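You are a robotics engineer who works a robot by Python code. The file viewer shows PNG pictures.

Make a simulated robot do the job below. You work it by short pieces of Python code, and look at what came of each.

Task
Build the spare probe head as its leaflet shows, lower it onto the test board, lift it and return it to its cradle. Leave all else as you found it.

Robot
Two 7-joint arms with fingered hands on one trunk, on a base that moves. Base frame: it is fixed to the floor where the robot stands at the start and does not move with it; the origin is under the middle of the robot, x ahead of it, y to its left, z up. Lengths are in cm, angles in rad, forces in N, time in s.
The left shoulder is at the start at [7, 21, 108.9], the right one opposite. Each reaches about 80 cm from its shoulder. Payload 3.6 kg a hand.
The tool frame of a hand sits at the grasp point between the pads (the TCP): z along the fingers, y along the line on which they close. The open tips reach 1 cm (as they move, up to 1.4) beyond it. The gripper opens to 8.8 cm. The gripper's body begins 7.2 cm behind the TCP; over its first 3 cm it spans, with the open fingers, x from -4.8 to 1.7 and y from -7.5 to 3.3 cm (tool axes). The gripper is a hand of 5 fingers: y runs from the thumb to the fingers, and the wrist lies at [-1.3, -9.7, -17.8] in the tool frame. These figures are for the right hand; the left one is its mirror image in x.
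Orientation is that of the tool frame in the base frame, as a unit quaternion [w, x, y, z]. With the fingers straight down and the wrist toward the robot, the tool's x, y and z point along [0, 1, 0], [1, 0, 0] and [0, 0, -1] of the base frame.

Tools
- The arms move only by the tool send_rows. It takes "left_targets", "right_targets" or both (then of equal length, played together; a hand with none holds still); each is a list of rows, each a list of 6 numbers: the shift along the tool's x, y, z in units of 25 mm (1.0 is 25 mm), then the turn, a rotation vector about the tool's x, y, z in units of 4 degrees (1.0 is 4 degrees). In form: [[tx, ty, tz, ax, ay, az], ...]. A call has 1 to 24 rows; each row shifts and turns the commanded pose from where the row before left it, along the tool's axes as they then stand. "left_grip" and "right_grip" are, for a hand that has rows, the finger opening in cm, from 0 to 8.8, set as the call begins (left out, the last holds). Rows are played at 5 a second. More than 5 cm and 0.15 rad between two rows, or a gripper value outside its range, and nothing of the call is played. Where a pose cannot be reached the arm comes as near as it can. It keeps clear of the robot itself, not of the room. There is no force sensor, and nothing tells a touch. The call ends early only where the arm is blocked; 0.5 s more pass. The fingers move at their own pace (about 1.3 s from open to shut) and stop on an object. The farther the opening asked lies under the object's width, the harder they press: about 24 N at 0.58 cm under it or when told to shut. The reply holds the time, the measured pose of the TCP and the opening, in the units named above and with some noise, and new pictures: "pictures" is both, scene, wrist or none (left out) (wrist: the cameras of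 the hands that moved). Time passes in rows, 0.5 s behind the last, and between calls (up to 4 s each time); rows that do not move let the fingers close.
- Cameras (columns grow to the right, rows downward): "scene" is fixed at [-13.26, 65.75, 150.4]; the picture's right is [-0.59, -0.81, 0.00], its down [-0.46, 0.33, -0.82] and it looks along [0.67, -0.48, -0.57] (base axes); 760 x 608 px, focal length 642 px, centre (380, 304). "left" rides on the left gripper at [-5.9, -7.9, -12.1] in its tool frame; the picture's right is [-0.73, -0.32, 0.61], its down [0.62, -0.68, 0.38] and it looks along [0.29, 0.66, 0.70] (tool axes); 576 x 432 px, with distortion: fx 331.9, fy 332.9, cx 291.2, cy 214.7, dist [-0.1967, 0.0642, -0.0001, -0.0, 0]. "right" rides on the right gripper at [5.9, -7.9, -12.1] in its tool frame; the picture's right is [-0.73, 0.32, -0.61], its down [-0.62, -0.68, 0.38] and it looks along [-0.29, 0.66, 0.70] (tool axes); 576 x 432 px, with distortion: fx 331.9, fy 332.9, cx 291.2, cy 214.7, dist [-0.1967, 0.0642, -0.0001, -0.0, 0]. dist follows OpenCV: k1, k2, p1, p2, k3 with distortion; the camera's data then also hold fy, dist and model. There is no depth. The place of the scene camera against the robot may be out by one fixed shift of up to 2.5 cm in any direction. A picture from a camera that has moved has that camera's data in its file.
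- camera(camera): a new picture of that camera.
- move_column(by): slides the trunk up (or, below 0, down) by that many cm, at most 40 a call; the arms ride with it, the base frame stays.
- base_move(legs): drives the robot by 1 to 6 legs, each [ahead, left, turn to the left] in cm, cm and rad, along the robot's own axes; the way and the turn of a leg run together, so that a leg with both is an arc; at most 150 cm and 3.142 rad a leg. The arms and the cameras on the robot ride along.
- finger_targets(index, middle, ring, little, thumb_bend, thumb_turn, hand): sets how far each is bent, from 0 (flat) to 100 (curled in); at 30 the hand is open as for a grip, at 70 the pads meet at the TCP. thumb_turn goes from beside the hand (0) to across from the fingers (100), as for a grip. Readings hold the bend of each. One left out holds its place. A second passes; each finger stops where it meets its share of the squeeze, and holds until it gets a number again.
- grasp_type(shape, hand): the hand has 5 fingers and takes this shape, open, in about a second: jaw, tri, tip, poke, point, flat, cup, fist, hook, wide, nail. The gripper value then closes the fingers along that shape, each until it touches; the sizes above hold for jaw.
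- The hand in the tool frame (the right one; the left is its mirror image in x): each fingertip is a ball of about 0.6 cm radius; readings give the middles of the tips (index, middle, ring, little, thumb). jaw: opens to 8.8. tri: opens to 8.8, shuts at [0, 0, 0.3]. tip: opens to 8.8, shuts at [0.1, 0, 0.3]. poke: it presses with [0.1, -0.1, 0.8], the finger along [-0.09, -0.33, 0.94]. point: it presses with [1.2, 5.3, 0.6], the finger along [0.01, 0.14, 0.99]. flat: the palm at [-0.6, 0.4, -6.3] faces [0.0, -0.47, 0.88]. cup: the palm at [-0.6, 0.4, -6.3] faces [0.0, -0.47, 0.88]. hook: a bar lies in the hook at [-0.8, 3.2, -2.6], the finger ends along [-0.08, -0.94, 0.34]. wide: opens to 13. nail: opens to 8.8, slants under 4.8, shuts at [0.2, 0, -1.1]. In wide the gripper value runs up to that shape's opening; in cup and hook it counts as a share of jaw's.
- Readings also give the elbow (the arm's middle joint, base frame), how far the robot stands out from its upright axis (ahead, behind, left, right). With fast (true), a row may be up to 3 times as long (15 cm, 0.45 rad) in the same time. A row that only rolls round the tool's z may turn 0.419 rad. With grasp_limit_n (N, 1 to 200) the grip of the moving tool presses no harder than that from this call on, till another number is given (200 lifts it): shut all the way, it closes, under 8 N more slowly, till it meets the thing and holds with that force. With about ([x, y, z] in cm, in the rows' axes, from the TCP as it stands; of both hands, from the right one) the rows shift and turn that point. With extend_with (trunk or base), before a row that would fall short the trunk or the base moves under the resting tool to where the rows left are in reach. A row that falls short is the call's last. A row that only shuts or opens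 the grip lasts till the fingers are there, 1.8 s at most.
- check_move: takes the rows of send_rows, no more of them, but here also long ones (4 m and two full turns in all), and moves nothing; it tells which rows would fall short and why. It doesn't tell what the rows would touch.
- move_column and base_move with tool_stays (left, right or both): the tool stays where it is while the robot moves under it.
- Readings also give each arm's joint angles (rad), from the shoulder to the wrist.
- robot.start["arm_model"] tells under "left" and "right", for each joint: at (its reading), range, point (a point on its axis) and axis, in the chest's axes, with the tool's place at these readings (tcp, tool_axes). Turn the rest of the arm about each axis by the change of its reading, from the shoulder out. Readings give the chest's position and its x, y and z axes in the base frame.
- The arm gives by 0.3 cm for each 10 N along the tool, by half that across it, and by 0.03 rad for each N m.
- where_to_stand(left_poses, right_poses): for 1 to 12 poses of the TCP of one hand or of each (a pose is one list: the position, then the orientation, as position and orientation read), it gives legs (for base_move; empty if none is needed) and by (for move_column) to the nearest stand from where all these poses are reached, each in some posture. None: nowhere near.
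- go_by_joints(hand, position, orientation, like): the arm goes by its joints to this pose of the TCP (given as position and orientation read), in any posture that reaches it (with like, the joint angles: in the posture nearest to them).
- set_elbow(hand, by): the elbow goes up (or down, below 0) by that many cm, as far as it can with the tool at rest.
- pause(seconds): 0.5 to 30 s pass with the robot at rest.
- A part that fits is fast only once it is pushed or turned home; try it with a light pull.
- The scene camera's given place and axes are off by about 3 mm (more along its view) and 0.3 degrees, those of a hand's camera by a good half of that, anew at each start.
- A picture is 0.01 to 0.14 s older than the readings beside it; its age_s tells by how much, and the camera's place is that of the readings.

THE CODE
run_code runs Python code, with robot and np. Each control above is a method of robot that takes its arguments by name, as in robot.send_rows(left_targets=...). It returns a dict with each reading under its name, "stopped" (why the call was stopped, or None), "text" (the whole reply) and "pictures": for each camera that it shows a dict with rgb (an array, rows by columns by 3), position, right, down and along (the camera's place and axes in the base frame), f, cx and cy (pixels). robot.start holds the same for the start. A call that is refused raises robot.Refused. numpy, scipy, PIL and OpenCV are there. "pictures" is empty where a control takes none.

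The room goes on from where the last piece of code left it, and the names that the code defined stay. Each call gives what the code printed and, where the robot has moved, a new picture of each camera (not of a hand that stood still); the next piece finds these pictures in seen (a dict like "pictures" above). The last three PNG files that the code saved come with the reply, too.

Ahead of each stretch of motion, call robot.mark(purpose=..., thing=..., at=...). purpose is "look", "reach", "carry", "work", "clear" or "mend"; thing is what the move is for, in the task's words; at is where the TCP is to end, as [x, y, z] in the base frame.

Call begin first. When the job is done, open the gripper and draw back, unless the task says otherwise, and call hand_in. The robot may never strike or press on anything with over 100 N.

Request:
begin()

```text
The code runs in /workdir/runs/start0.
time: 0.0
left_position: [56.64, 5.2, 98.5]
left_orientation: [-0.001, 0.707, 0.707, 0.0]
left_gripper_width: 8.79
left_shape: jaw
left_bend: [30.0, 30.0, 30.0, 30.0, 30.0, 97.0]
left_fingertips: [[-0.54, 4.93, 0.18], [0.83, 4.92, 0.23], [2.27, 5.06, 0.01], [3.56, 4.8, -1.53], [0.02, -4.95, 0.06]]
left_joint angles: [1.78, 0.499, -1.595, 1.744, 1.148, -1.412, 1.283]
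left_elbow: [34.67, 33.29, 114.87]
right_position: [40.4, -39.84, 98.99]
right_orientation: [0.0, 0.707, 0.707, 0.001]
right_gripper_width: 8.78
right_shape: jaw
right_bend: [30.0, 30.0, 30.0, 30.0, 30.0, 97.0]
right_fingertips: [[0.54, 4.87, 0.26], [-0.89, 4.99, 0.3], [-2.34, 4.98, -0.06], [-3.63, 4.84, -1.59], [-0.03, -4.93, 0.07]]
right_joint angles: [0.288, 2.302, -0.471, 2.215, 1.831, -0.497, 0.442]
right_elbow: [3.9, -44.69, 128.46]
trunk travel left (down, up): [-62.5, 31.5]
robot x, y, heading: [-0.01, 0.15, 0.003]
stands out: [63.0, 26.7, 39.1, 52.0]
chest position: [0.31, -0.12, 108.85]
chest axes: [[1.0, 0.0, -0.0023], [0.0, 1.0, 0.001], [0.0023, -0.001, 1.0]]
at 0 s; pictures: scene, right, left
```

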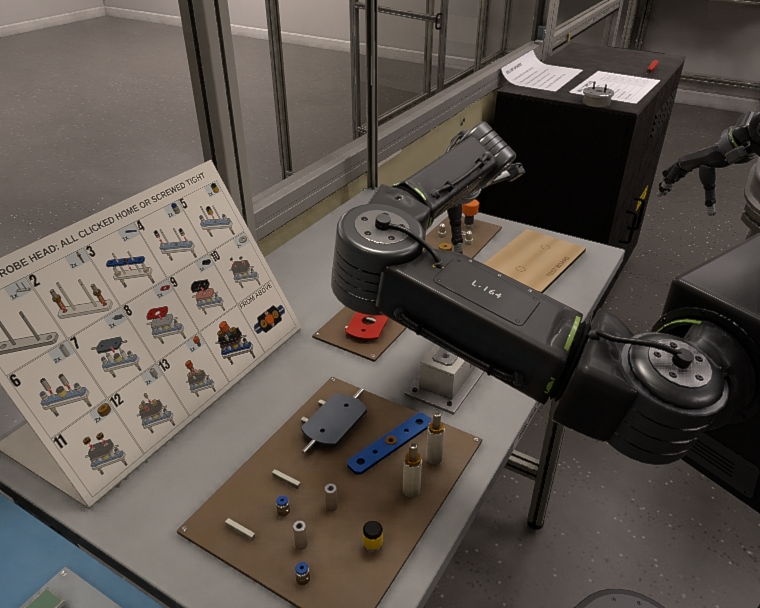

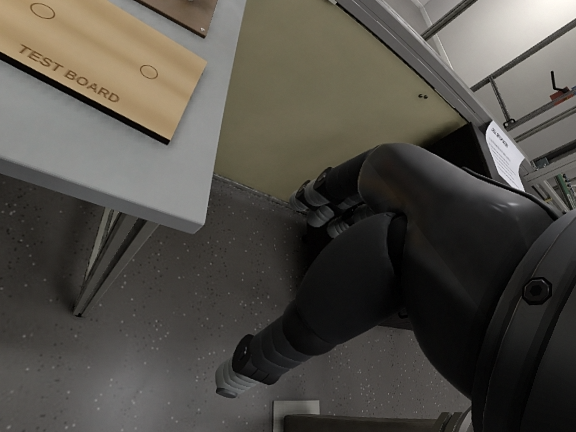

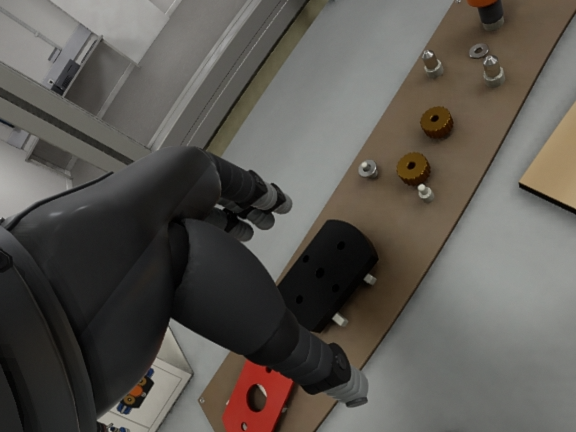

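```python
import numpy as np, cv2, os, json
from PIL import Image
print(robot.start.keys())
P=robot.start['pictures']
for k,v in P.items():
    print(k,{a:b for a,b in v.items() if a!='rgb'})
print(json.dumps(robot.start['arm_model'],default=str))
def save(name,img,crop=None,s=1):
    if crop: img=img[crop[1]:crop[3],crop[0]:crop[2]]
    im=Image.fromarray(img); im=im.resize((int(im.width*s),int(im.height*s)),Image.LANCZOS); im.save(name)
save('a.png',P['scene']['rgb'],(0,150,310,520),4)
save('b.png',P['scene']['rgb'],(170,290,500,608),4)
print(os.getcwd())
```

```text
dict_keys(['stopped', 'text', 'time', 'left_position', 'left_orientation', 'left_gripper_width', 'left_shape', 'left_bend', 'left_fingertips', 'left_joint angles', 'left_elbow', 'right_position', 'right_orientation', 'right_gripper_width', 'right_shape', 'right_bend', 'right_fingertips', 'right_joint angles', 'right_elbow', 'trunk travel left (down, up)', 'robot x, y, heading', 'stands out', 'chest position', 'chest axes', 'pictures', 'arm_model'])
scene {'position': array([-13.26,  65.75, 150.4 ]), 'right': array([-0.5879, -0.809 ,  0.    ]), 'down': array([-0.4589,  0.3335, -0.8235]), 'along': array([ 0.6662, -0.4841, -0.5673]), 'f': 641.8, 'cx': 380.0, 'cy': 304.0, 'age_s': 0.115}
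right {'position': array([ 32.63, -34.13, 111.13]), 'right': array([ 0.3244, -0.7255,  0.607 ]), 'down': array([-0.6808, -0.6245, -0.3827]), 'along': array([ 0.6566, -0.2892, -0.6966]), 'f': 331.9, 'cx': 291.2, 'cy': 214.7, 'fy': 332.9, 'dist': array([-1.967e-01,  6.420e-02, -1.000e-04, -0.000e+00,  0.000e+00]), 'model': 'radial', 'age_s': 0.123}
left {'position': array([ 48.84,  -0.64, 110.72]), 'right': array([-0.3227, -0.7254, -0.608 ]), 'down': array([-0.6808,  0.6242, -0.3833]), 'along': array([ 0.6575,  0.2902, -0.6953]), 'f': 331.9, 'cx': 291.2, 'cy': 214.7, 'fy': 332.9, 'dist': array([-1.967e-01,  6.420e-02, -1.000e-04, -0.000e+00,  0.000e+00]), 'model': 'radial', 'age_s': 0.12}
{"left": {"at": [1.77971, 0.49986, -1.59593, 1.74376, 1.14773, -1.41232, 1.28334], "range": [[-1.15192, 2.96706], [-0.40143, 2.56563], [-2.56563, 2.56563], [0.03491, 2.51327], [-2.86234, 2.86234], [-1.41372, 1.41372], [-3.00197, 3.00197]], "point": [[6.75, 14.35, 0.02], [6.75, 21.14, 0.01], [14.65, 25.55, 1.7], [34.46, 33.3, 5.86], [40.13, 25.41, 6.84], [46.45, 6.66, 7.71], [49.77, 6.66, 3.33]], "axis": [[0.0, -1.0, 0.001], [-0.2097, 0.001, 0.9778], [-0.8581, -0.4795, -0.1835], [0.1978, 0.0211, -0.98], [-0.3191, 0.9467, -0.044], [-0.7639, -0.2844, -0.5792], [-0.6042, 0.0001, 0.7968]], "slides": [false, false, false, false, false, false, false], "tcp": [56.19, 5.4, -10.04], "tool_axes": [[-0.0007, 1.0, -0.0007], [1.0, 0.0007, 0.003], [0.003, -0.0007, -1.0]]}, "right": {"at": [0.28868, 2.30279, -0.47141, 2.21465, 1.83137, -0.49777, 0.44122], "range": [[-1.15192, 2.96706], [-0.40143, 2.56563], [-2.56563, 2.56563], [0.03491, 2.51327], [-2.86234, 2.86234], [-1.41372, 1.41372], [-3.00197, 3.00197]], "point": [[6.75, -14.13, 0.04], [6.75, -20.92, 0.05], [4.99, -27.76, 5.95], [3.64, -44.6, 19.52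], [13.01, -44.97, 16.8], [30.34, -40.94, 8.11], [33.67, -40.95, 3.73]], "axis": [[0.0, -1.0, 0.001], [-0.958, -0.0003, -0.2869], [-0.1917, -0.7432, 0.641], [0.2449, 0.5963, 0.7645], [0.8753, 0.2033, -0.4389], [0.3399, -0.904, 0.2592], [0.6047, -0.001, -0.7964]], "slides": [false, false, false, false, false, false, false], "tcp": [40.1, -39.7, -9.64], "tool_axes": [[0.0002, 1.0, -0.0011], [1.0, -0.0002, 0.0037], [0.0037, -0.0011, -1.0]]}}
/workdir/runs/start0
at 0 s; pictures: a.png, b.png
```

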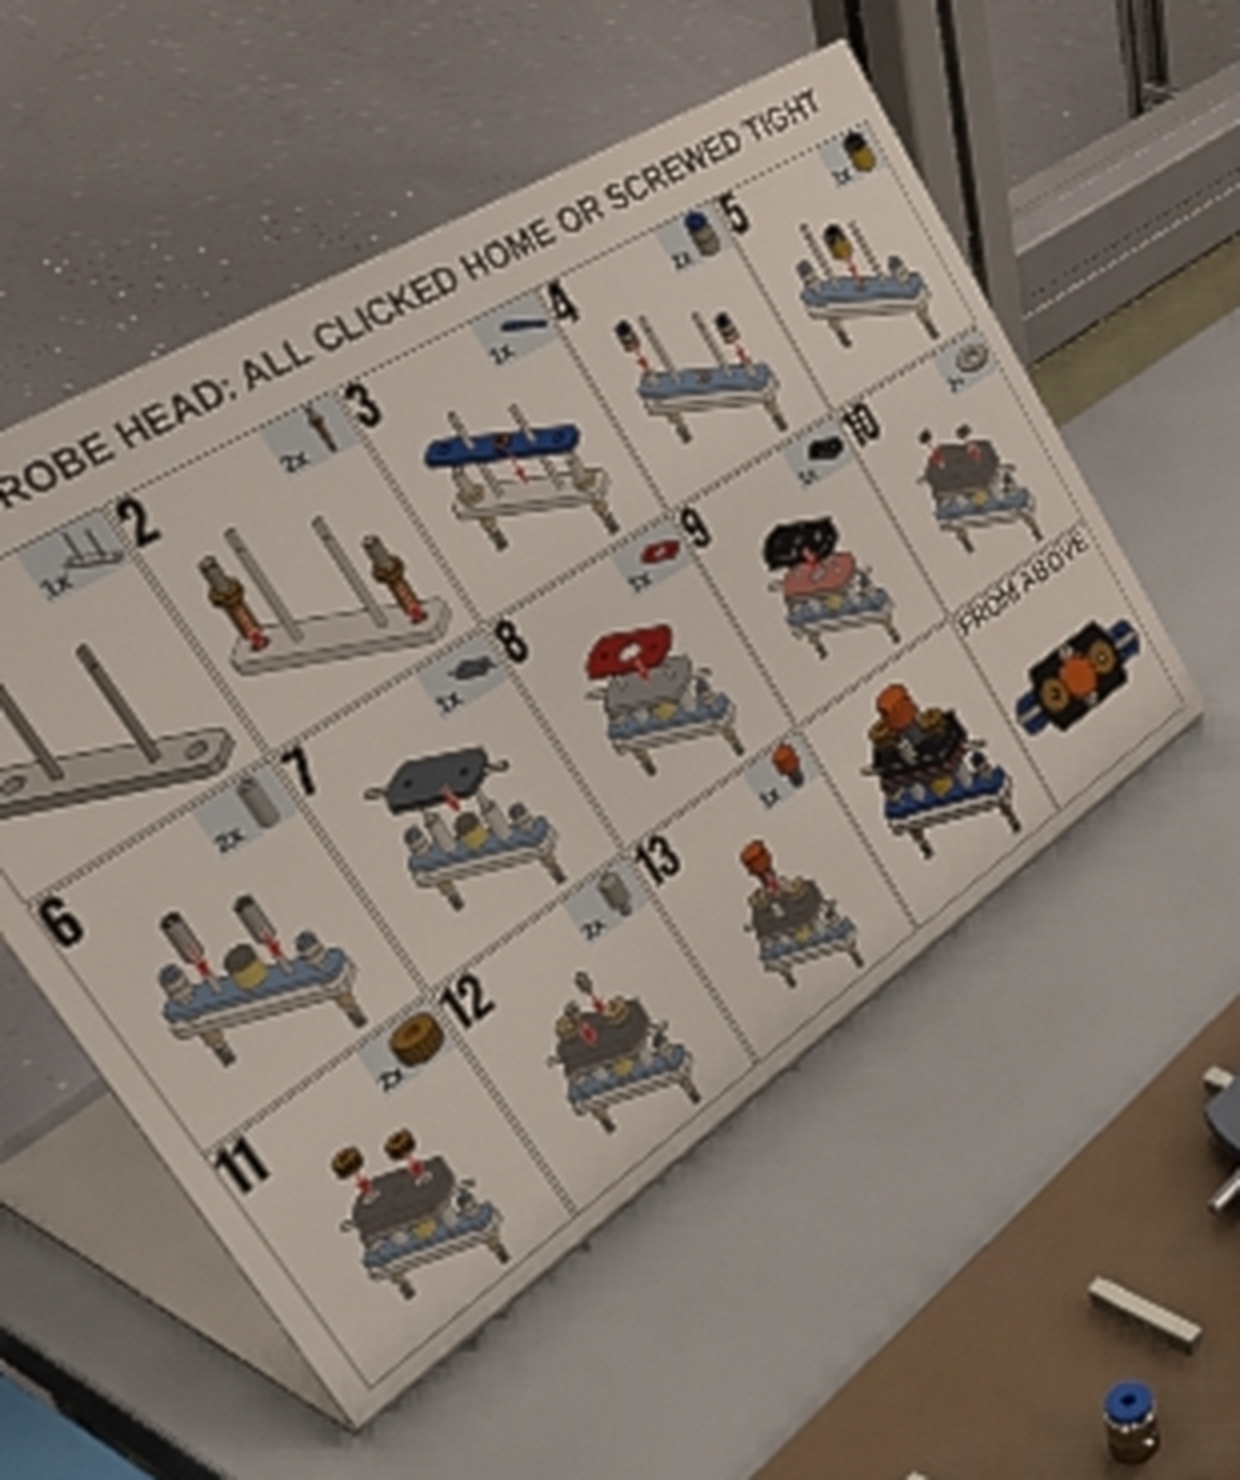

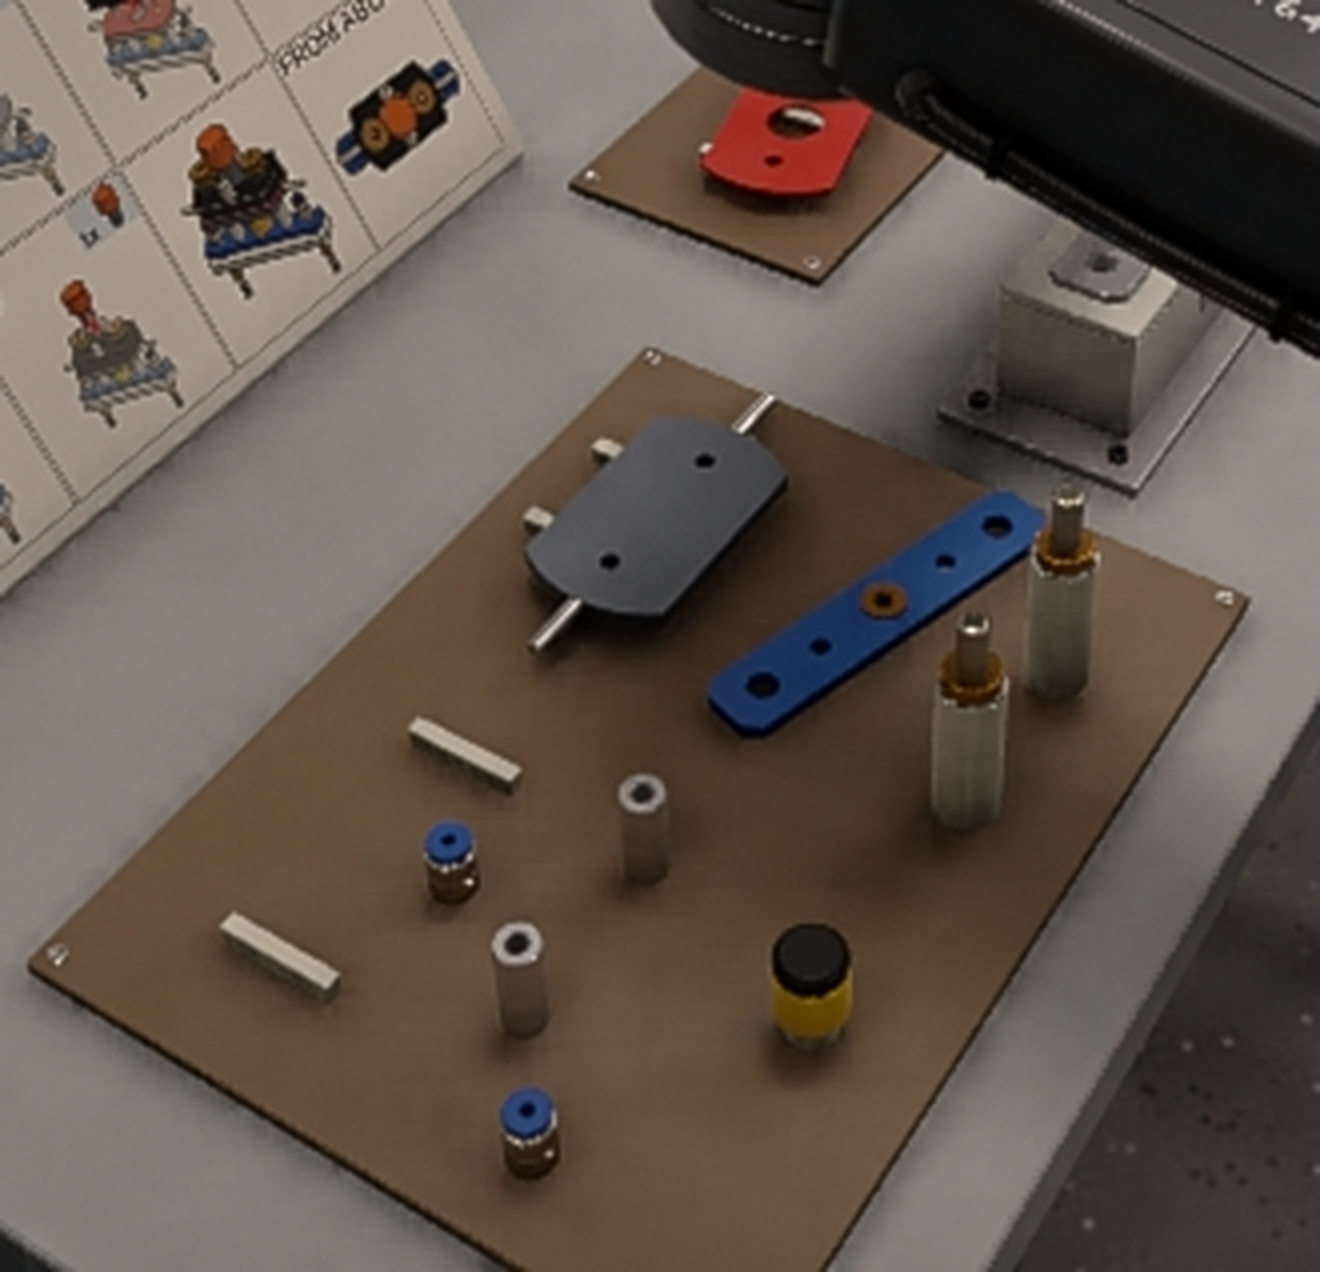

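```python
def grab(cam,n=6):
    ps=[robot.camera(camera=cam)['pictures'][cam] for _ in range(n)]
    p=dict(ps[-1]); 
    p['rgbf']=np.mean([q['rgb'].astype(np.float32) for q in ps],0)
    p['rgb']=np.clip(p['rgbf']+.5,0,255).astype(np.uint8)
    for k in ['position','right','down','along']:
        p[k]=np.mean([q[k] for q in ps],0)
    p['pos_sd']=np.std([q['position'] for q in ps],0)
    return p
import time
t=time.time()
S0=grab('scene',10); L0=grab('left',8); R0=grab('right',8)
print(time.time()-t, L0['pos_sd'], L0['position'])
r=robot.camera(camera='left'); print(r['text'])
save('a.png',S0['rgb'],(0,150,310,520),4)
save('b.png',L0['rgb'],(200,0,576,432),3)
save('c.png',S0['rgb'],(420,160,640,320),5)
```

```text
13.135063409805298 [0.00000000e+00 0.00000000e+00 1.42108547e-14] [ 48.84  -0.64 110.72]
taken
at 0 s; pictures: a.png, b.png, c.png
```

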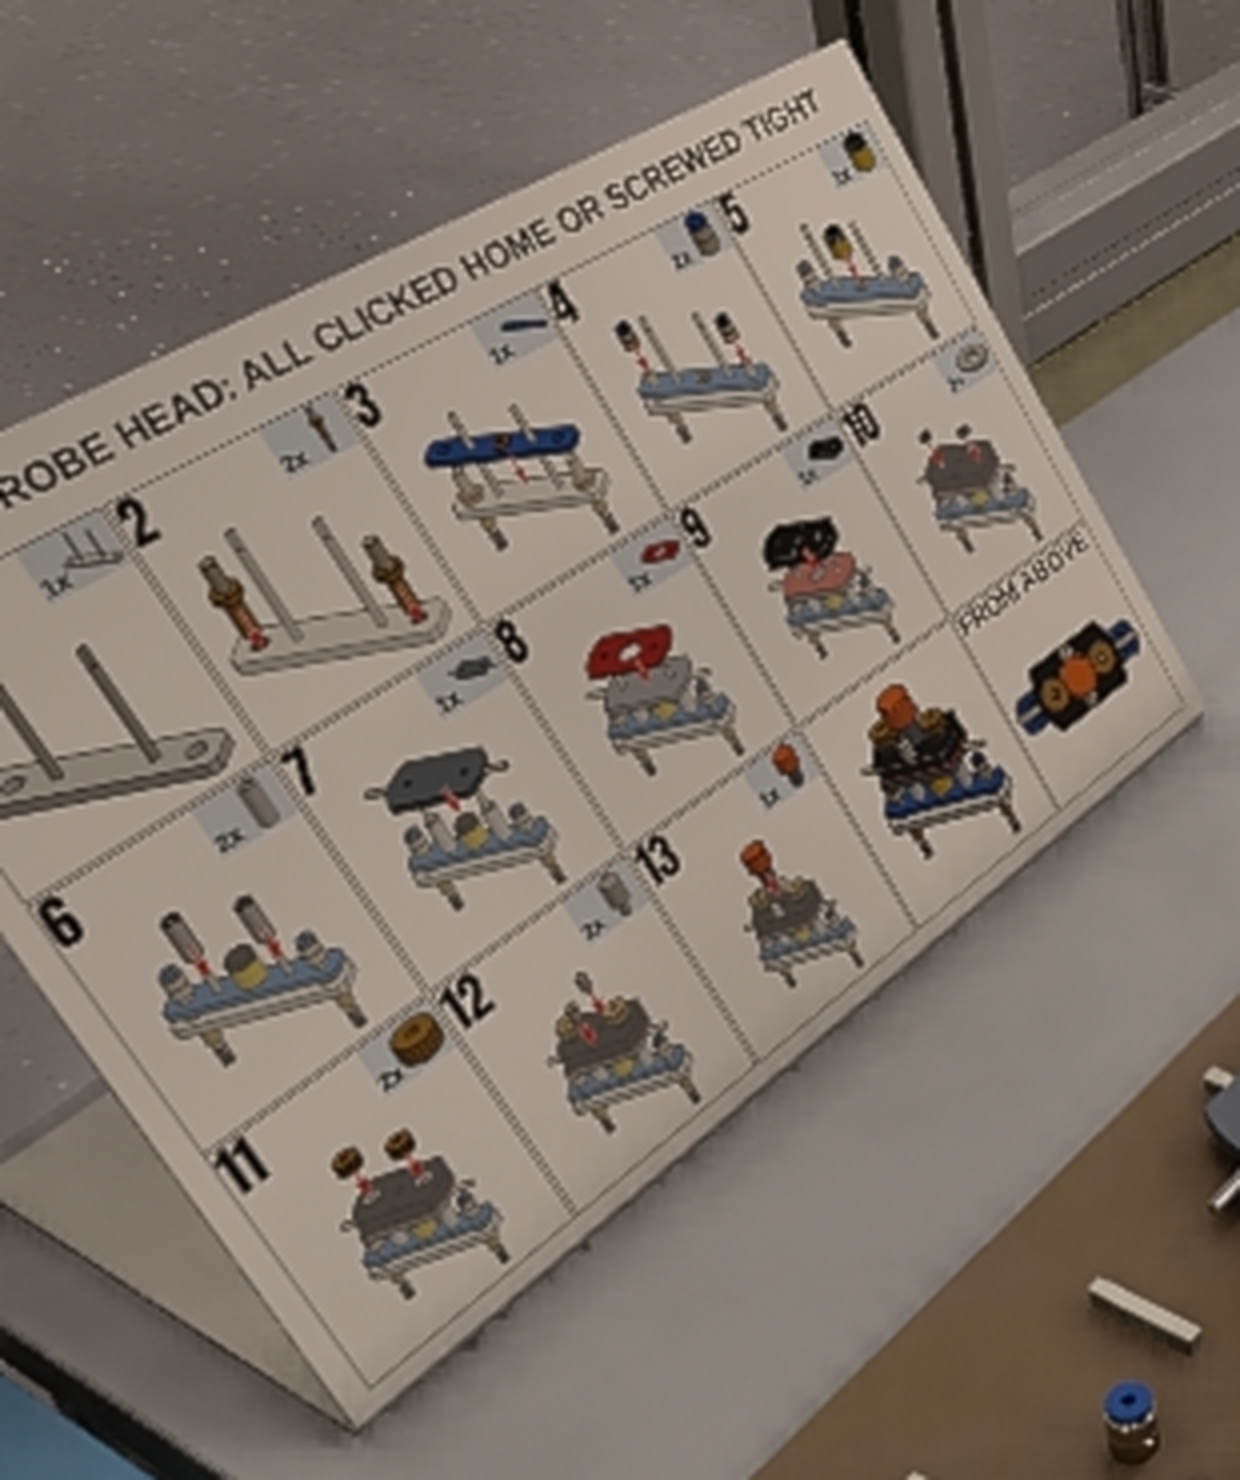

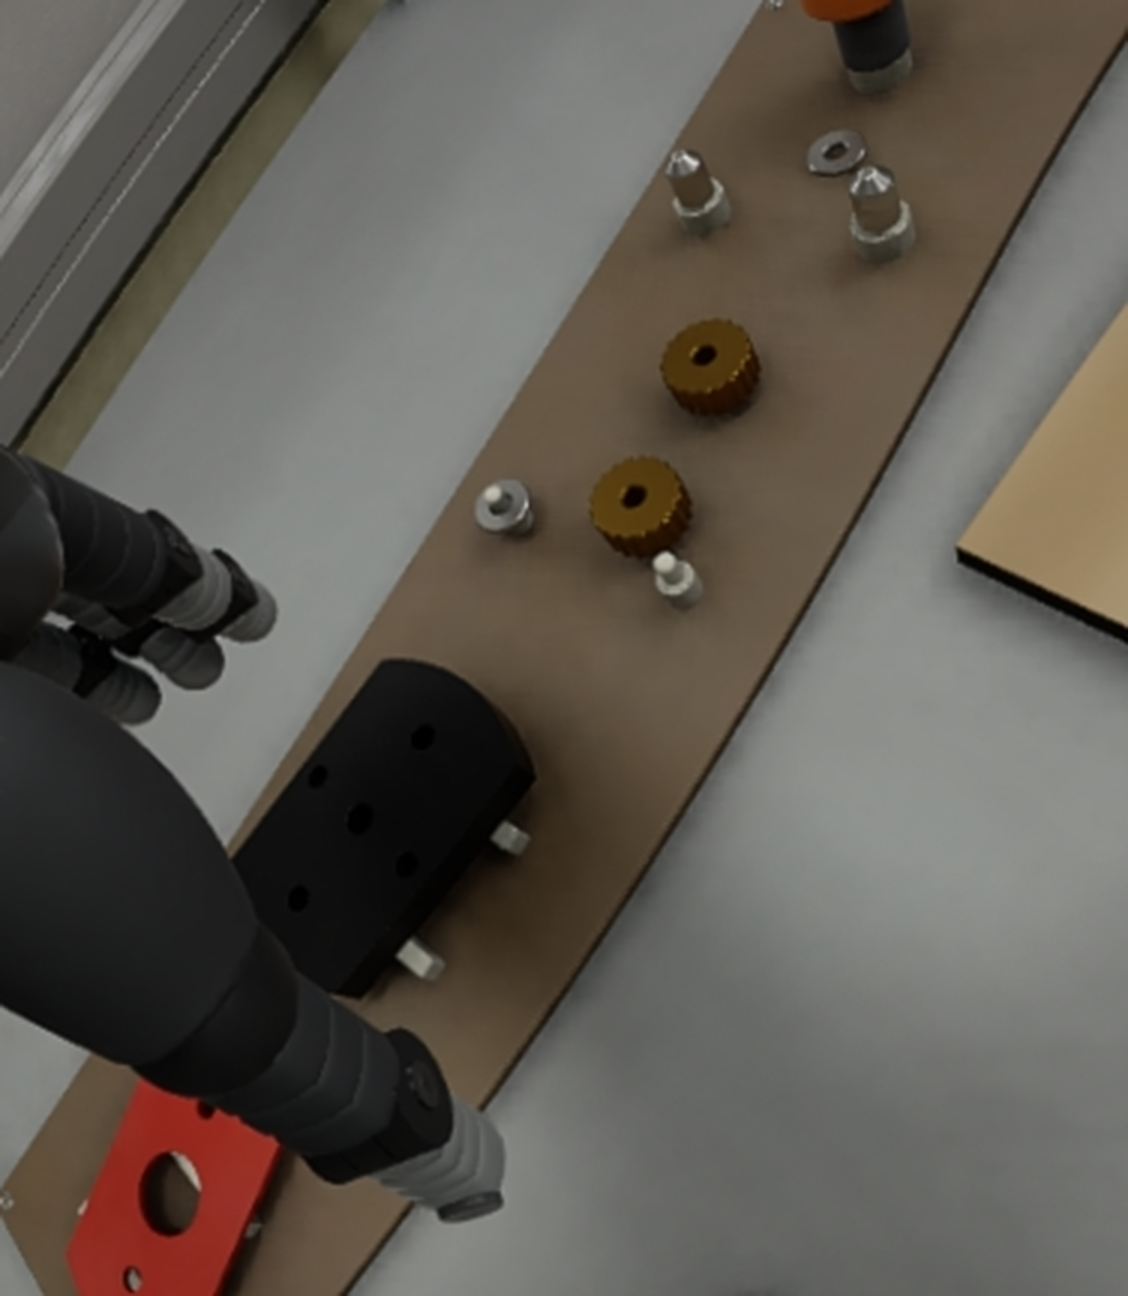

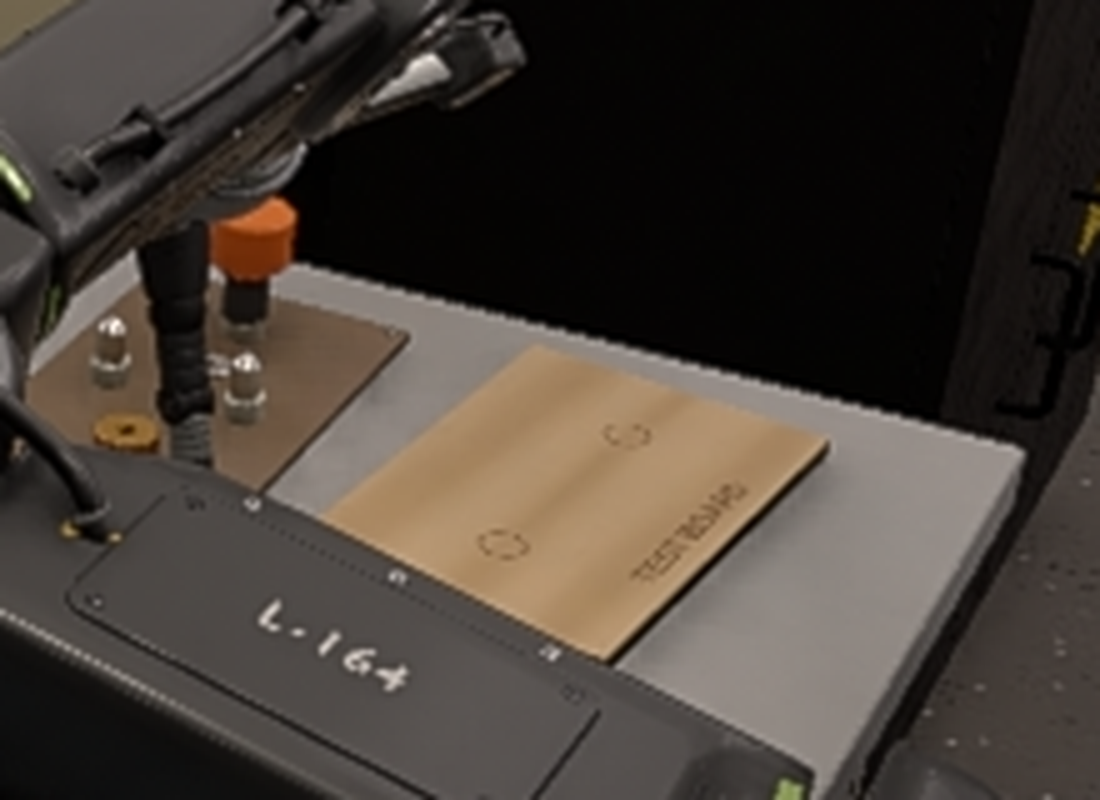

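```python
from scipy.spatial.transform import Rotation as Rot
from scipy.optimize import least_squares
def Kmat(p): return np.array([[p['f'],0,p['cx']],[0,p.get('fy',p['f']),p['cy']],[0,0,1.]])
def Dist(p): return np.array(p.get('dist',np.zeros(5)),float)
def Rcam(p):
    M=np.stack([p['right'],p['down'],p['along']],1).astype(float); u,s,vt=np.linalg.svd(M); return u@vt
def ray(p,uv):
    uv=np.array(uv,float).reshape(-1,1,2)
    n=cv2.undistortPointsIter(uv,Kmat(p),Dist(p),None,None,(cv2.TERM_CRITERIA_COUNT|cv2.TERM_CRITERIA_EPS,50,1e-9)).reshape(-1,2)
    d=np.c_[n,np.ones(len(n))]@Rcam(p).T
    return d/np.linalg.norm(d,axis=1,keepdims=True)
def proj(p,X):
    X=np.array(X,float).reshape(-1,3); c=(X-p['position'])@Rcam(p)
    x=c[:,0]/c[:,2]; y=c[:,1]/c[:,2]; k1,k2,p1,p2,k3=Dist(p); r2=x*x+y*y
    f=1+k1*r2+k2*r2*r2+k3*r2**3
    xd=x*f+2*p1*x*y+p2*(r2+2*x*x); yd=y*f+p1*(r2+2*y*y)+2*p2*x*y
    K=Kmat(p); return np.c_[K[0,0]*xd+K[0,2],K[1,1]*yd+K[1,2]]
def onz(p,uv,z):
    d=ray(p,uv); t=(z-p['position'][2])/d[:,2]; return p['position']+d*t[:,None]
def tri(obs):
    A=np.zeros((3,3)); b=np.zeros(3)
    for p,uv in obs:
        d=ray(p,uv)[0]; M=np.eye(3)-np.outer(d,d); A+=M; b+=M@p['position']
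    X=np.linalg.solve(A,b); return X,[np.round(proj(p,X)[0]-uv,1) for p,uv in obs]
np.set_printoptions(precision=3,suppress=True,linewidth=150)
def sc(u,v): return (420+u/5-.4,160+v/5-.4)
def lf(u,v): return (200+u/3-.33,v/3-.33)
print(tri([(S0,sc(128,431)),(L0,lf(705,355))]))
print(tri([(S0,sc(113,320)),(L0,lf(683,153))]))
print(tri([(S0,sc(245,354)),(L0,lf(872,170))]))
print(tri([(S0,sc(503,544)),(R0,(43,10))]))
print(tri([(S0,sc(627,436)),(R0,(149,72))]))
print(tri([(S0,sc(828,441)),(R0,(169,141))]))
print(tri([(S0,sc(1022,452)),(R0,(205,224))]))
print(tri([(S0,(170+773/4,290+160/4)),(L0,lf(132,1278))]))
```

```text
(array([64.973, -6.007, 91.193]), [array([-0.9, -0.8]), array([2.9, 1.4])])
(array([69.576, -9.324, 92.741]), [array([-0., -0.]), array([0.1, 0.1])])
(array([ 64.336, -11.128,  93.078]), [array([-1. , -0.6]), array([3.3, 0.9])])
(array([ 53.518, -14.951,  88.321]), [array([0.4, 0.8]), array([ 1.2, -1.6])])
(array([ 56.185, -24.589,  88.452]), [array([0.4, 0.9]), array([ 1.3, -1.6])])
(array([ 51.316, -30.568,  88.54 ]), [array([0.4, 0.6]), array([ 0.9, -1.3])])
(array([ 47.317, -37.25 ,  87.865]), [array([-0.4, -0.4]), array([-0.6,  1.1])])
(array([54.566, 19.94 , 89.198]), [array([-0.9, -0.9]), array([2.1, 1.5])])
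at 0 s; pictures: none, as the robot has not moved
```

```python
def top(p,z,xr,yr,ppc=20,grid=5,gain=1.0):
    xs=np.arange(xr[1],xr[0],-1/ppc); ys=np.arange(yr[1],yr[0],-1/ppc)
    Y,X=np.meshgrid(ys,xs); W=np.c_[X.ravel(),Y.ravel(),np.full(X.size,z)]
    uv=proj(p,W).astype(np.float32); c=(W-p['position'])@Rcam(p)
    bad=(c[:,2]<=0)|(np.hypot(c[:,0],c[:,1])>1.6*c[:,2]); uv[bad]=-100
    im=cv2.remap(p['rgb'],uv[:,0].reshape(X.shape),uv[:,1].reshape(X.shape),cv2.INTER_CUBIC)
    im=np.clip(im*gain,0,255).astype(np.uint8).copy()
    if grid:
        for x in np.arange(np.ceil(xr[0]/grid)*grid,xr[1],grid):
            r=int(round((xr[1]-x)*ppc)); ov=im.copy(); cv2.line(ov,(0,r),(im.shape[1],r),(0,255,255),1); im=cv2.addWeighted(ov,.3,im,.7,0); cv2.putText(im,'%g'%x,(2,r-2),0,.45,(0,255,255),1)
        for y in np.arange(np.ceil(yr[0]/grid)*grid,yr[1],grid):
            c=int(round((yr[1]-y)*ppc)); ov=im.copy(); cv2.line(ov,(c,0),(c,im.shape[0]),(0,255,255),1); im=cv2.addWeighted(ov,.3,im,.7,0); cv2.putText(im,'%g'%y,(c+2,12),0,.45,(0,255,255),1)
    return im
save('a.png',top(S0,88,(15,85),(-45,70),12))
save('b.png',top(L0,88,(40,85),(-30,35),20))
save('c.png',top(R0,88,(35,75),(-45,0),20))
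```

```text
at 0 s; pictures: a.png, b.png, c.png
```

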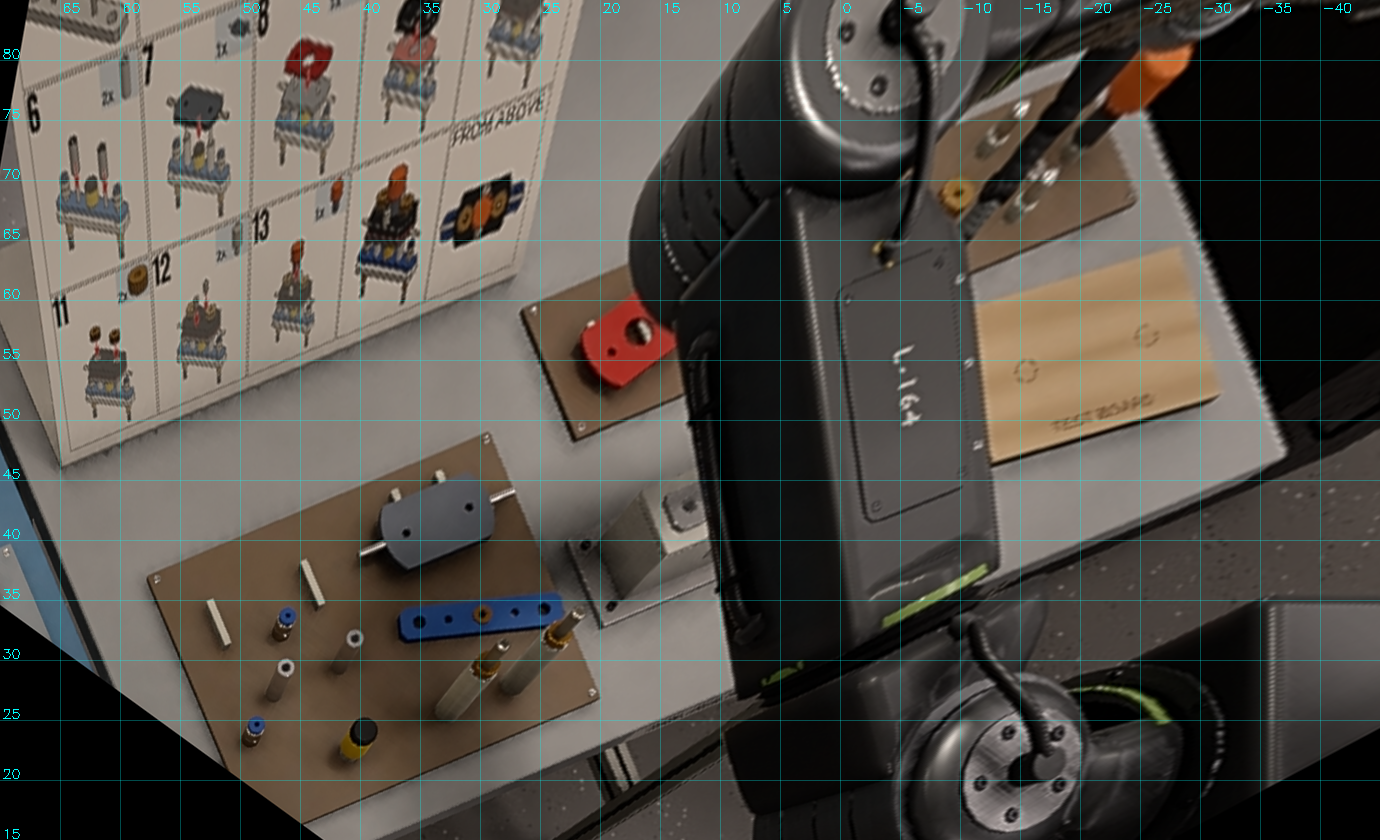

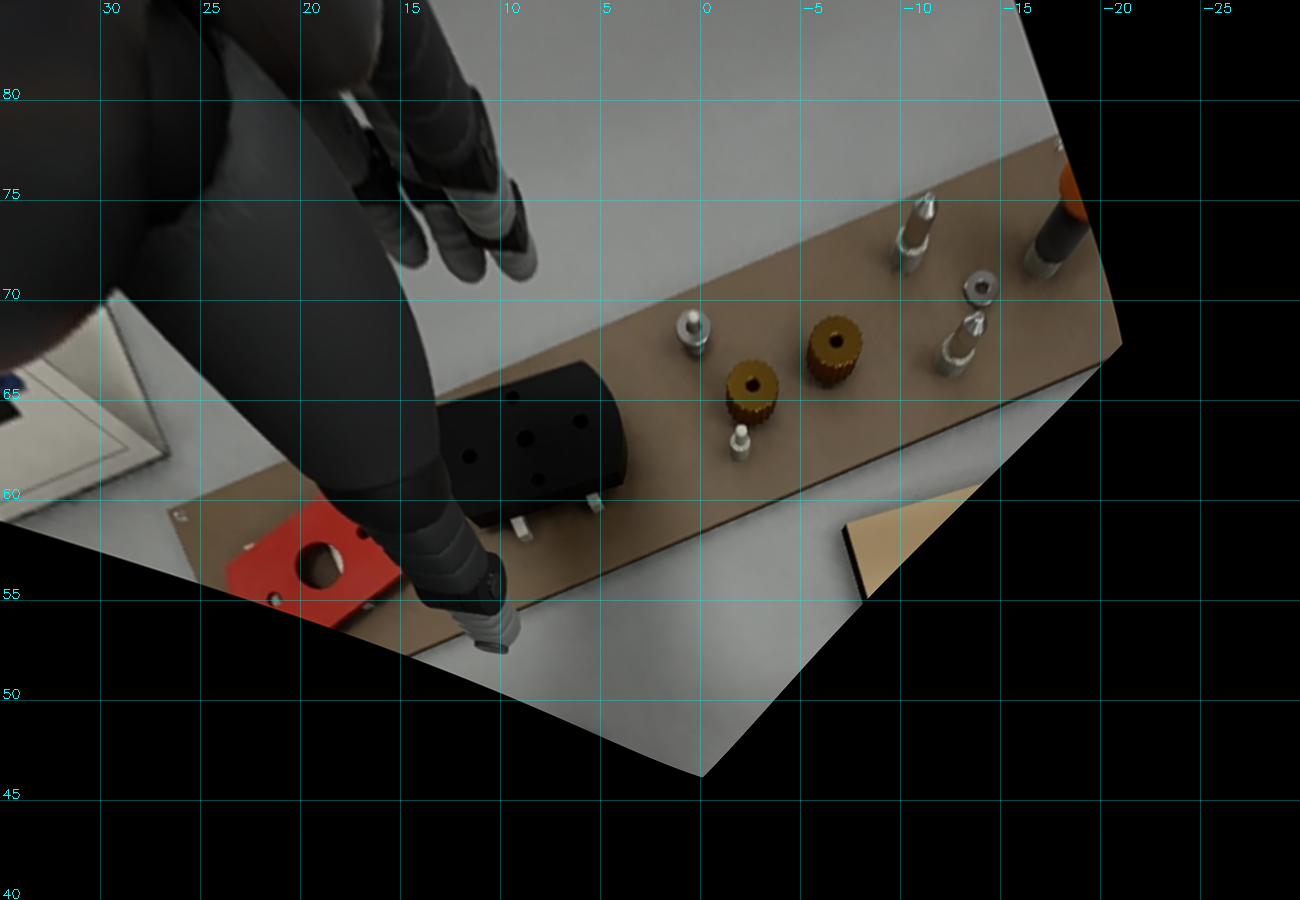

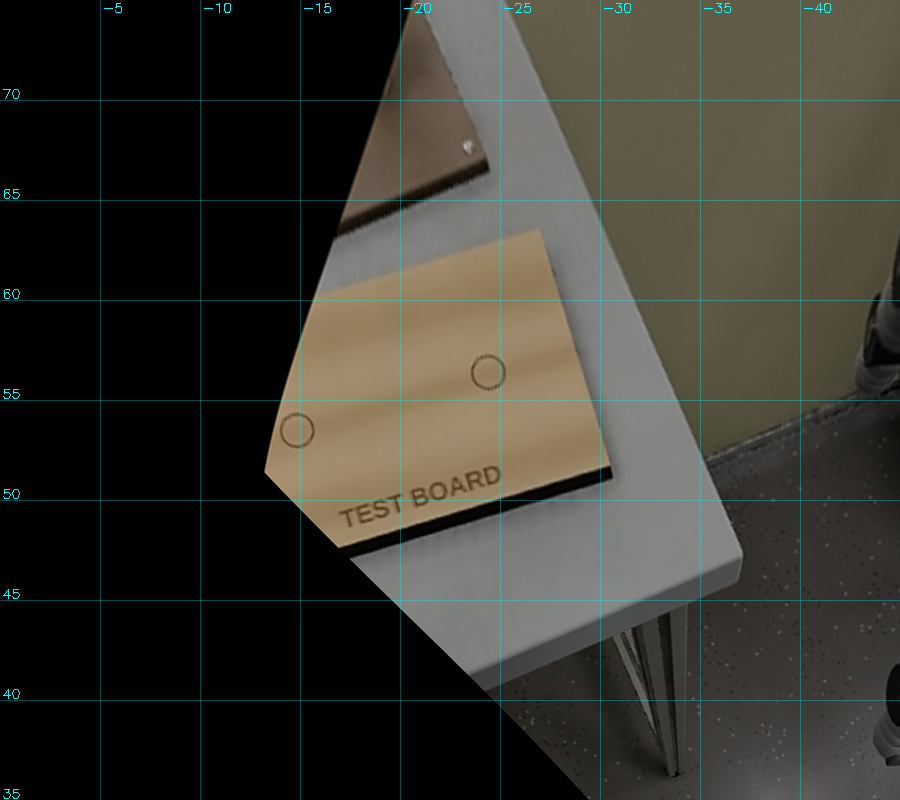

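```python
AM=robot.start['arm_model']
def fk(hand,q,chest=np.array([0.31,-0.12,108.85]),pts=False):
    m=AM[hand]; R=np.eye(3); t=np.zeros(3); out=[]
    for i in range(7):
        a=np.array(m['axis'][i]); a=a/np.linalg.norm(a); p=np.array(m['point'][i])
        out.append(R@p+t+chest)
        Ri=Rot.from_rotvec(a*(q[i]-m['at'][i])).as_matrix()
        t=t+R@(p-Ri@p); R=R@Ri
    P=R@np.array(m['tcp'])+t+chest; A=R@np.array(m['tool_axes']).T
    return (P,A,np.array(out)) if pts else (P,A)
def Rdown(yaw,pitch=0,roll=0):
    # yaw deg about z (0: tool y = base x); pitch about tool x, roll about tool y
    R0_=np.array([[0,1,0],[1,0,0],[0,0,-1.]]).T
    return Rot.from_euler('z',yaw,degrees=True).as_matrix()@R0_@Rot.from_euler('XY',[pitch,roll],degrees=True).as_matrix()
def ik(hand,P,R,dz=0,q0=None,w=0.03):
    m=AM[hand]; lo,hi=np.array(m['range']).T; mid=(lo+hi)/2; half=(hi-lo)/2
    ch=np.array([0.31,-0.12,108.85+dz])
    def f(q):
        p,A=fk(hand,q,ch); return np.r_[p-P,20*Rot.from_matrix(A@R.T).as_rotvec(),w*10*((q-mid)/half)**3]
    q0=np.clip(m['at'] if q0 is None else q0,lo+1e-3,hi-1e-3)
    s=least_squares(f,q0,bounds=(lo,hi)); e=np.linalg.norm(s.fun[:6])
    return s.x,e,np.min(np.minimum(s.x-lo,hi-s.x))
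T={'plunger':('left',[26,30,95]),'fit':('left',[23,49,90]),'grey':('left',[40,35,90]),'cradleL':('left',[40.5,11,96]),'cradleLhi':('left',[40.5,11,106]),
'cradleR':('right',[40.5,11,100]),'cradleRhi':('right',[40.5,11,108]),'red':('right',[55,18,90]),'redL':('left',[55,18,90]),'wash':('right',[69.5,-13.8,89]),'knob':('right',[70,-16.5,94])}
for dz in (10,20,28):
  print('dz',dz)
  for k,(h,p) in T.items():
    s=''
    for yaw in (-50,-25,0,22.5,50,80,110):
        q,e,mg=ik(h,np.array(p,float),Rdown(yaw),dz)
        s+=' %5.0f:%s'%(yaw,'%.2f'%mg if e<.1 else ' -- ')
    print('%10s'%k,s)
```

```text
dz 10
   plunger    -50: --    -25: --      0: --     22: --     50: --     80: --    110: -- 
       fit    -50:0.44   -25:0.32     0:0.29    22:0.16    50:0.06    80:0.05   110:0.12
      grey    -50:0.51   -25:0.35     0:0.22    22:0.16    50:0.00    80: --    110: -- 
   cradleL    -50:0.17   -25:0.08     0:0.07    22:0.13    50:0.14    80:0.08   110: -- 
 cradleLhi    -50:0.17   -25:0.08     0:0.06    22:0.13    50:0.21    80:0.12   110:0.00
   cradleR    -50: --    -25: --      0: --     22: --     50: --     80: --    110: -- 
 cradleRhi    -50: --    -25: --      0: --     22: --     50: --     80: --    110: -- 
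       red    -50: --    -25: --      0: --     22: --     50: --     80: --    110: -- 
      redL    -50:0.59   -25:0.54     0:0.35    22:0.21    50:0.17    80:0.06   110: -- 
      wash    -50: --    -25: --      0: --     22: --     50: --     80: --    110: -- 
      knob    -50: --    -25: --      0: --     22: --     50: --     80: --    110: -- 
dz 20
   plunger    -50:0.12   -25:0.00     0: --     22: --     50: --     80: --    110: -- 
       fit    -50:0.30   -25:0.64     0:0.41    22:0.37    50:0.27    80:0.21   110:0.06
      grey    -50:0.69   -25:0.53     0:0.42    22:0.36    50:0.02    80:0.00   110: -- 
   cradleL    -50:0.30   -25:0.21     0:0.09    22:0.09    50:0.07    80: --    110: -- 
 cradleLhi    -50:0.17   -25:0.08     0:0.07    22:0.13    50:0.14    80:0.08   110: -- 
   cradleR    -50: --    -25: --      0: --     22: --     50: --     80: --    110: -- 
 cradleRhi    -50: --    -25: --      0: --     22: --     50: --     80: --    110: -- 
       red    -50: --    -25: --      0: --     22: --     50: --     80: --    110: -- 
      redL    -50:0.68   -25:0.64     0:0.42    22:0.23    50:0.15    80:0.10   110:0.00
      wash    -50: --    -25: --      0: --     22:0.64    50: --     80: --    110: -- 
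      knob    -50: --    -25: --      0: --     22: --     50: --     80: --    110: -- 
dz 28
   plunger    -50:0.32   -25:0.22     0:0.14    22:0.10    50: --     80: --    110: -- 
       fit    -50:0.84   -25:0.86     0:0.21    22:0.45    50:0.48    80:0.22   110:0.06
      grey    -50:0.78   -25:0.76     0:0.64    22:0.46    50:0.10    80:0.01   110:0.00
   cradleL    -50:0.48   -25:0.40     0:0.07    22:0.02    50:0.07    80: --    110: -- 
 cradleLhi    -50:0.27   -25:0.18     0:0.11    22:0.11    50:0.09    80: --    110: -- 
   cradleR    -50: --    -25: --      0: --     22: --     50:0.43    80:0.58   110:0.51
 cradleRhi    -50: --    -25: --      0: --     22: --     50: --     80: --    110: -- 
       red    -50: --    -25: --      0: --     22:0.00    50: --     80: --    110: -- 
      redL    -50:0.73   -25:0.74     0:0.52    22:0.28    50:0.15    80:0.10   110:0.00
      wash    -50: --    -25: --      0: --     22: --     50: --     80: --    110: -- 
      knob    -50: --    -25: --      0:0.55    22:0.30    50: --     80: --    110: --
at 0 s; pictures: none, as the robot has not moved
```

```python
def ik(hand,P,R,dz=0,q0=None,w=0.05):
    m=AM[hand]; lo,hi=np.array(m['range']).T; mid=(lo+hi)/2; half=(hi-lo)/2
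    ch=np.array([0.31,-0.12,108.85+dz])
    def f(q):
        p,A=fk(hand,q,ch); return np.r_[p-P,20*Rot.from_matrix(A@R.T).as_rotvec(),w*((q-mid)/half)**3]
    q0=np.clip(m['at'] if q0 is None else q0,lo+1e-3,hi-1e-3)
    s=least_squares(f,q0,bounds=(lo,hi),max_nfev=60); e=np.linalg.norm(s.fun[:6])
    return s.x,e,np.min(np.minimum(s.x-lo,hi-s.x))
qn=np.array([0.6,0.7,-0.8,1.6,0.9,-0.3,0.3])
for h in ('left','right'):
    print(h,fk(h,qn,pts=True))
t=time.time()
for dz in (12,22):
  print('dz',dz)
  for k,(h,p) in T.items():
    s=''
    for yaw in (-50,-25,0,22.5,50,80,110):
        q,e,mg=ik(h,np.array(p,float),Rdown(yaw),dz,q0=qn,w=.3)
        s+=' %5.0f:%s'%(yaw,'%.2f'%mg if e<.1 else ' -- ')
    print('%10s'%k,s)
print(time.time()-t)
```

```text
left (array([62.223, 12.094, 81.027]), array([[ 0.476,  0.781,  0.403],
       [ 0.828, -0.244, -0.505],
       [-0.296,  0.574, -0.763]]), array([[  7.06 ,  14.23 , 108.87 ],
       [  7.057,  21.02 , 108.862],
       [ 11.047,  26.941, 103.053],
       [ 22.782,  39.168,  89.541],
       [ 31.786,  35.709,  88.017],
       [ 48.084,  24.475,  88.665],
       [ 52.438,  21.451,  87.213]]))
right (array([ 62.229, -12.161,  81.061]), array([[-0.476,  0.781,  0.403],
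       [ 0.829,  0.245,  0.503],
       [ 0.294,  0.574, -0.764]]), array([[  7.06 , -14.25 , 108.89 ],
       [  7.059, -21.04 , 108.9  ],
       [ 11.051, -26.974, 103.108],
       [ 22.79 , -39.226,  89.63 ],
       [ 31.79 , -35.767,  88.091],
       [ 48.083, -24.533,  88.721],
       [ 52.446, -21.514,  87.263]]))
dz 12
   plunger    -50: --    -25: --      0: --     22: --     50: --     80: --    110: -- 
       fit    -50:0.46   -25:0.36     0:0.32    22:0.20    50:0.09    80:0.08   110:0.09
      grey    -50:0.54   -25:0.38     0:0.25    22:0.19    50:0.00    80:0.15   110: -- 
   cradleL    -50:0.19   -25:0.09     0:0.08    22:0.15    50:0.13    80:0.04   110: -- 
 cradleLhi    -50:0.16   -25:0.06     0:0.05    22:0.12    50:0.19    80:0.12   110: -- 
   cradleR    -50: --    -25:0.08     0:0.24    22:0.34    50:0.47    80:0.56   110:0.45
 cradleRhi    -50:0.00   -25:0.13     0:0.28    22:0.38    50:0.49    80:0.53   110:0.39
       red    -50: --    -25: --      0:0.11    22:0.25    50:0.32    80:0.25   110: -- 
      redL    -50:0.61   -25:0.55     0:0.36    22:0.21    50:0.16    80:0.07   110: -- 
      wash    -50:0.17   -25:0.34     0:0.51    22:0.61    50:0.48    80: --    110: -- 
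      knob    -50:0.17   -25:0.33     0:0.48    22:0.56    50:0.42    80: --    110: -- 
dz 22
   plunger    -50:0.16   -25:0.05     0: --     22: --     50: --     80: --    110: -- 
       fit    -50:0.17   -25:0.69     0:0.28    22:0.42    50:0.33    80:0.21   110:0.00
      grey    -50:0.74   -25:0.58     0:0.47    22:0.39    50:0.04    80:0.00   110: -- 
   cradleL    -50:0.34   -25:0.25     0:0.08    22:0.07    50:0.06    80: --    110: -- 
 cradleLhi    -50:0.19   -25:0.09     0:0.08    22:0.15    50:0.13    80:0.04   110: -- 
   cradleR    -50: --    -25: --      0:0.16    22:0.25    50:0.43    80:0.57   110:0.50
 cradleRhi    -50: --    -25:0.07     0:0.23    22:0.32    50:0.46    80:0.56   110:0.46
       red    -50: --    -25: --      0:0.02    22:0.16    50:0.21    80: --    110: -- 
      redL    -50:0.69   -25:0.66     0:0.44    22:0.24    50:0.14    80:0.10   110: -- 
      wash    -50: --    -25:0.48     0:0.61    22:0.51    50: --     80: --    110: -- 
      knob    -50:0.27   -25:0.41     0:0.59    22:0.68    50: --     80: --    110: -- 
15.431509971618652
at 0 s; pictures: none, as the robot has not moved
```

```python
src=np.array([[868,122],[1185,708],[368,1385],[30,903]],np.float32)/4+np.array([0,150])-0.375
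W_,H_=360,380
dst=np.array([[5*W_,0],[5*W_,3*H_],[0,3*H_],[0,H_]],np.float32)+np.array([10,80])
Hm=cv2.getPerspectiveTransform(src.astype(np.float32),dst.astype(np.float32))
im=cv2.warpPerspective(S0['rgbf'],Hm,(5*W_+20,3*H_+100),flags=cv2.INTER_LANCZOS4)
im=np.clip(im*1.4,0,255).astype(np.uint8)
save('a.png',im)
print(onz(S0,[(537,527)],0), onz(S0,[(89,506),(300,328)],88))
print(onz(S0,[(170+1102/4,290+262/4)],92.5))
```

```text
[[ 50.699 -34.017   0.   ]] [[46.257 64.818 88.   ]
 [62.1   27.064 88.   ]]
[[38.789 16.395 92.5  ]]
at 0 s; pictures: a.png
```

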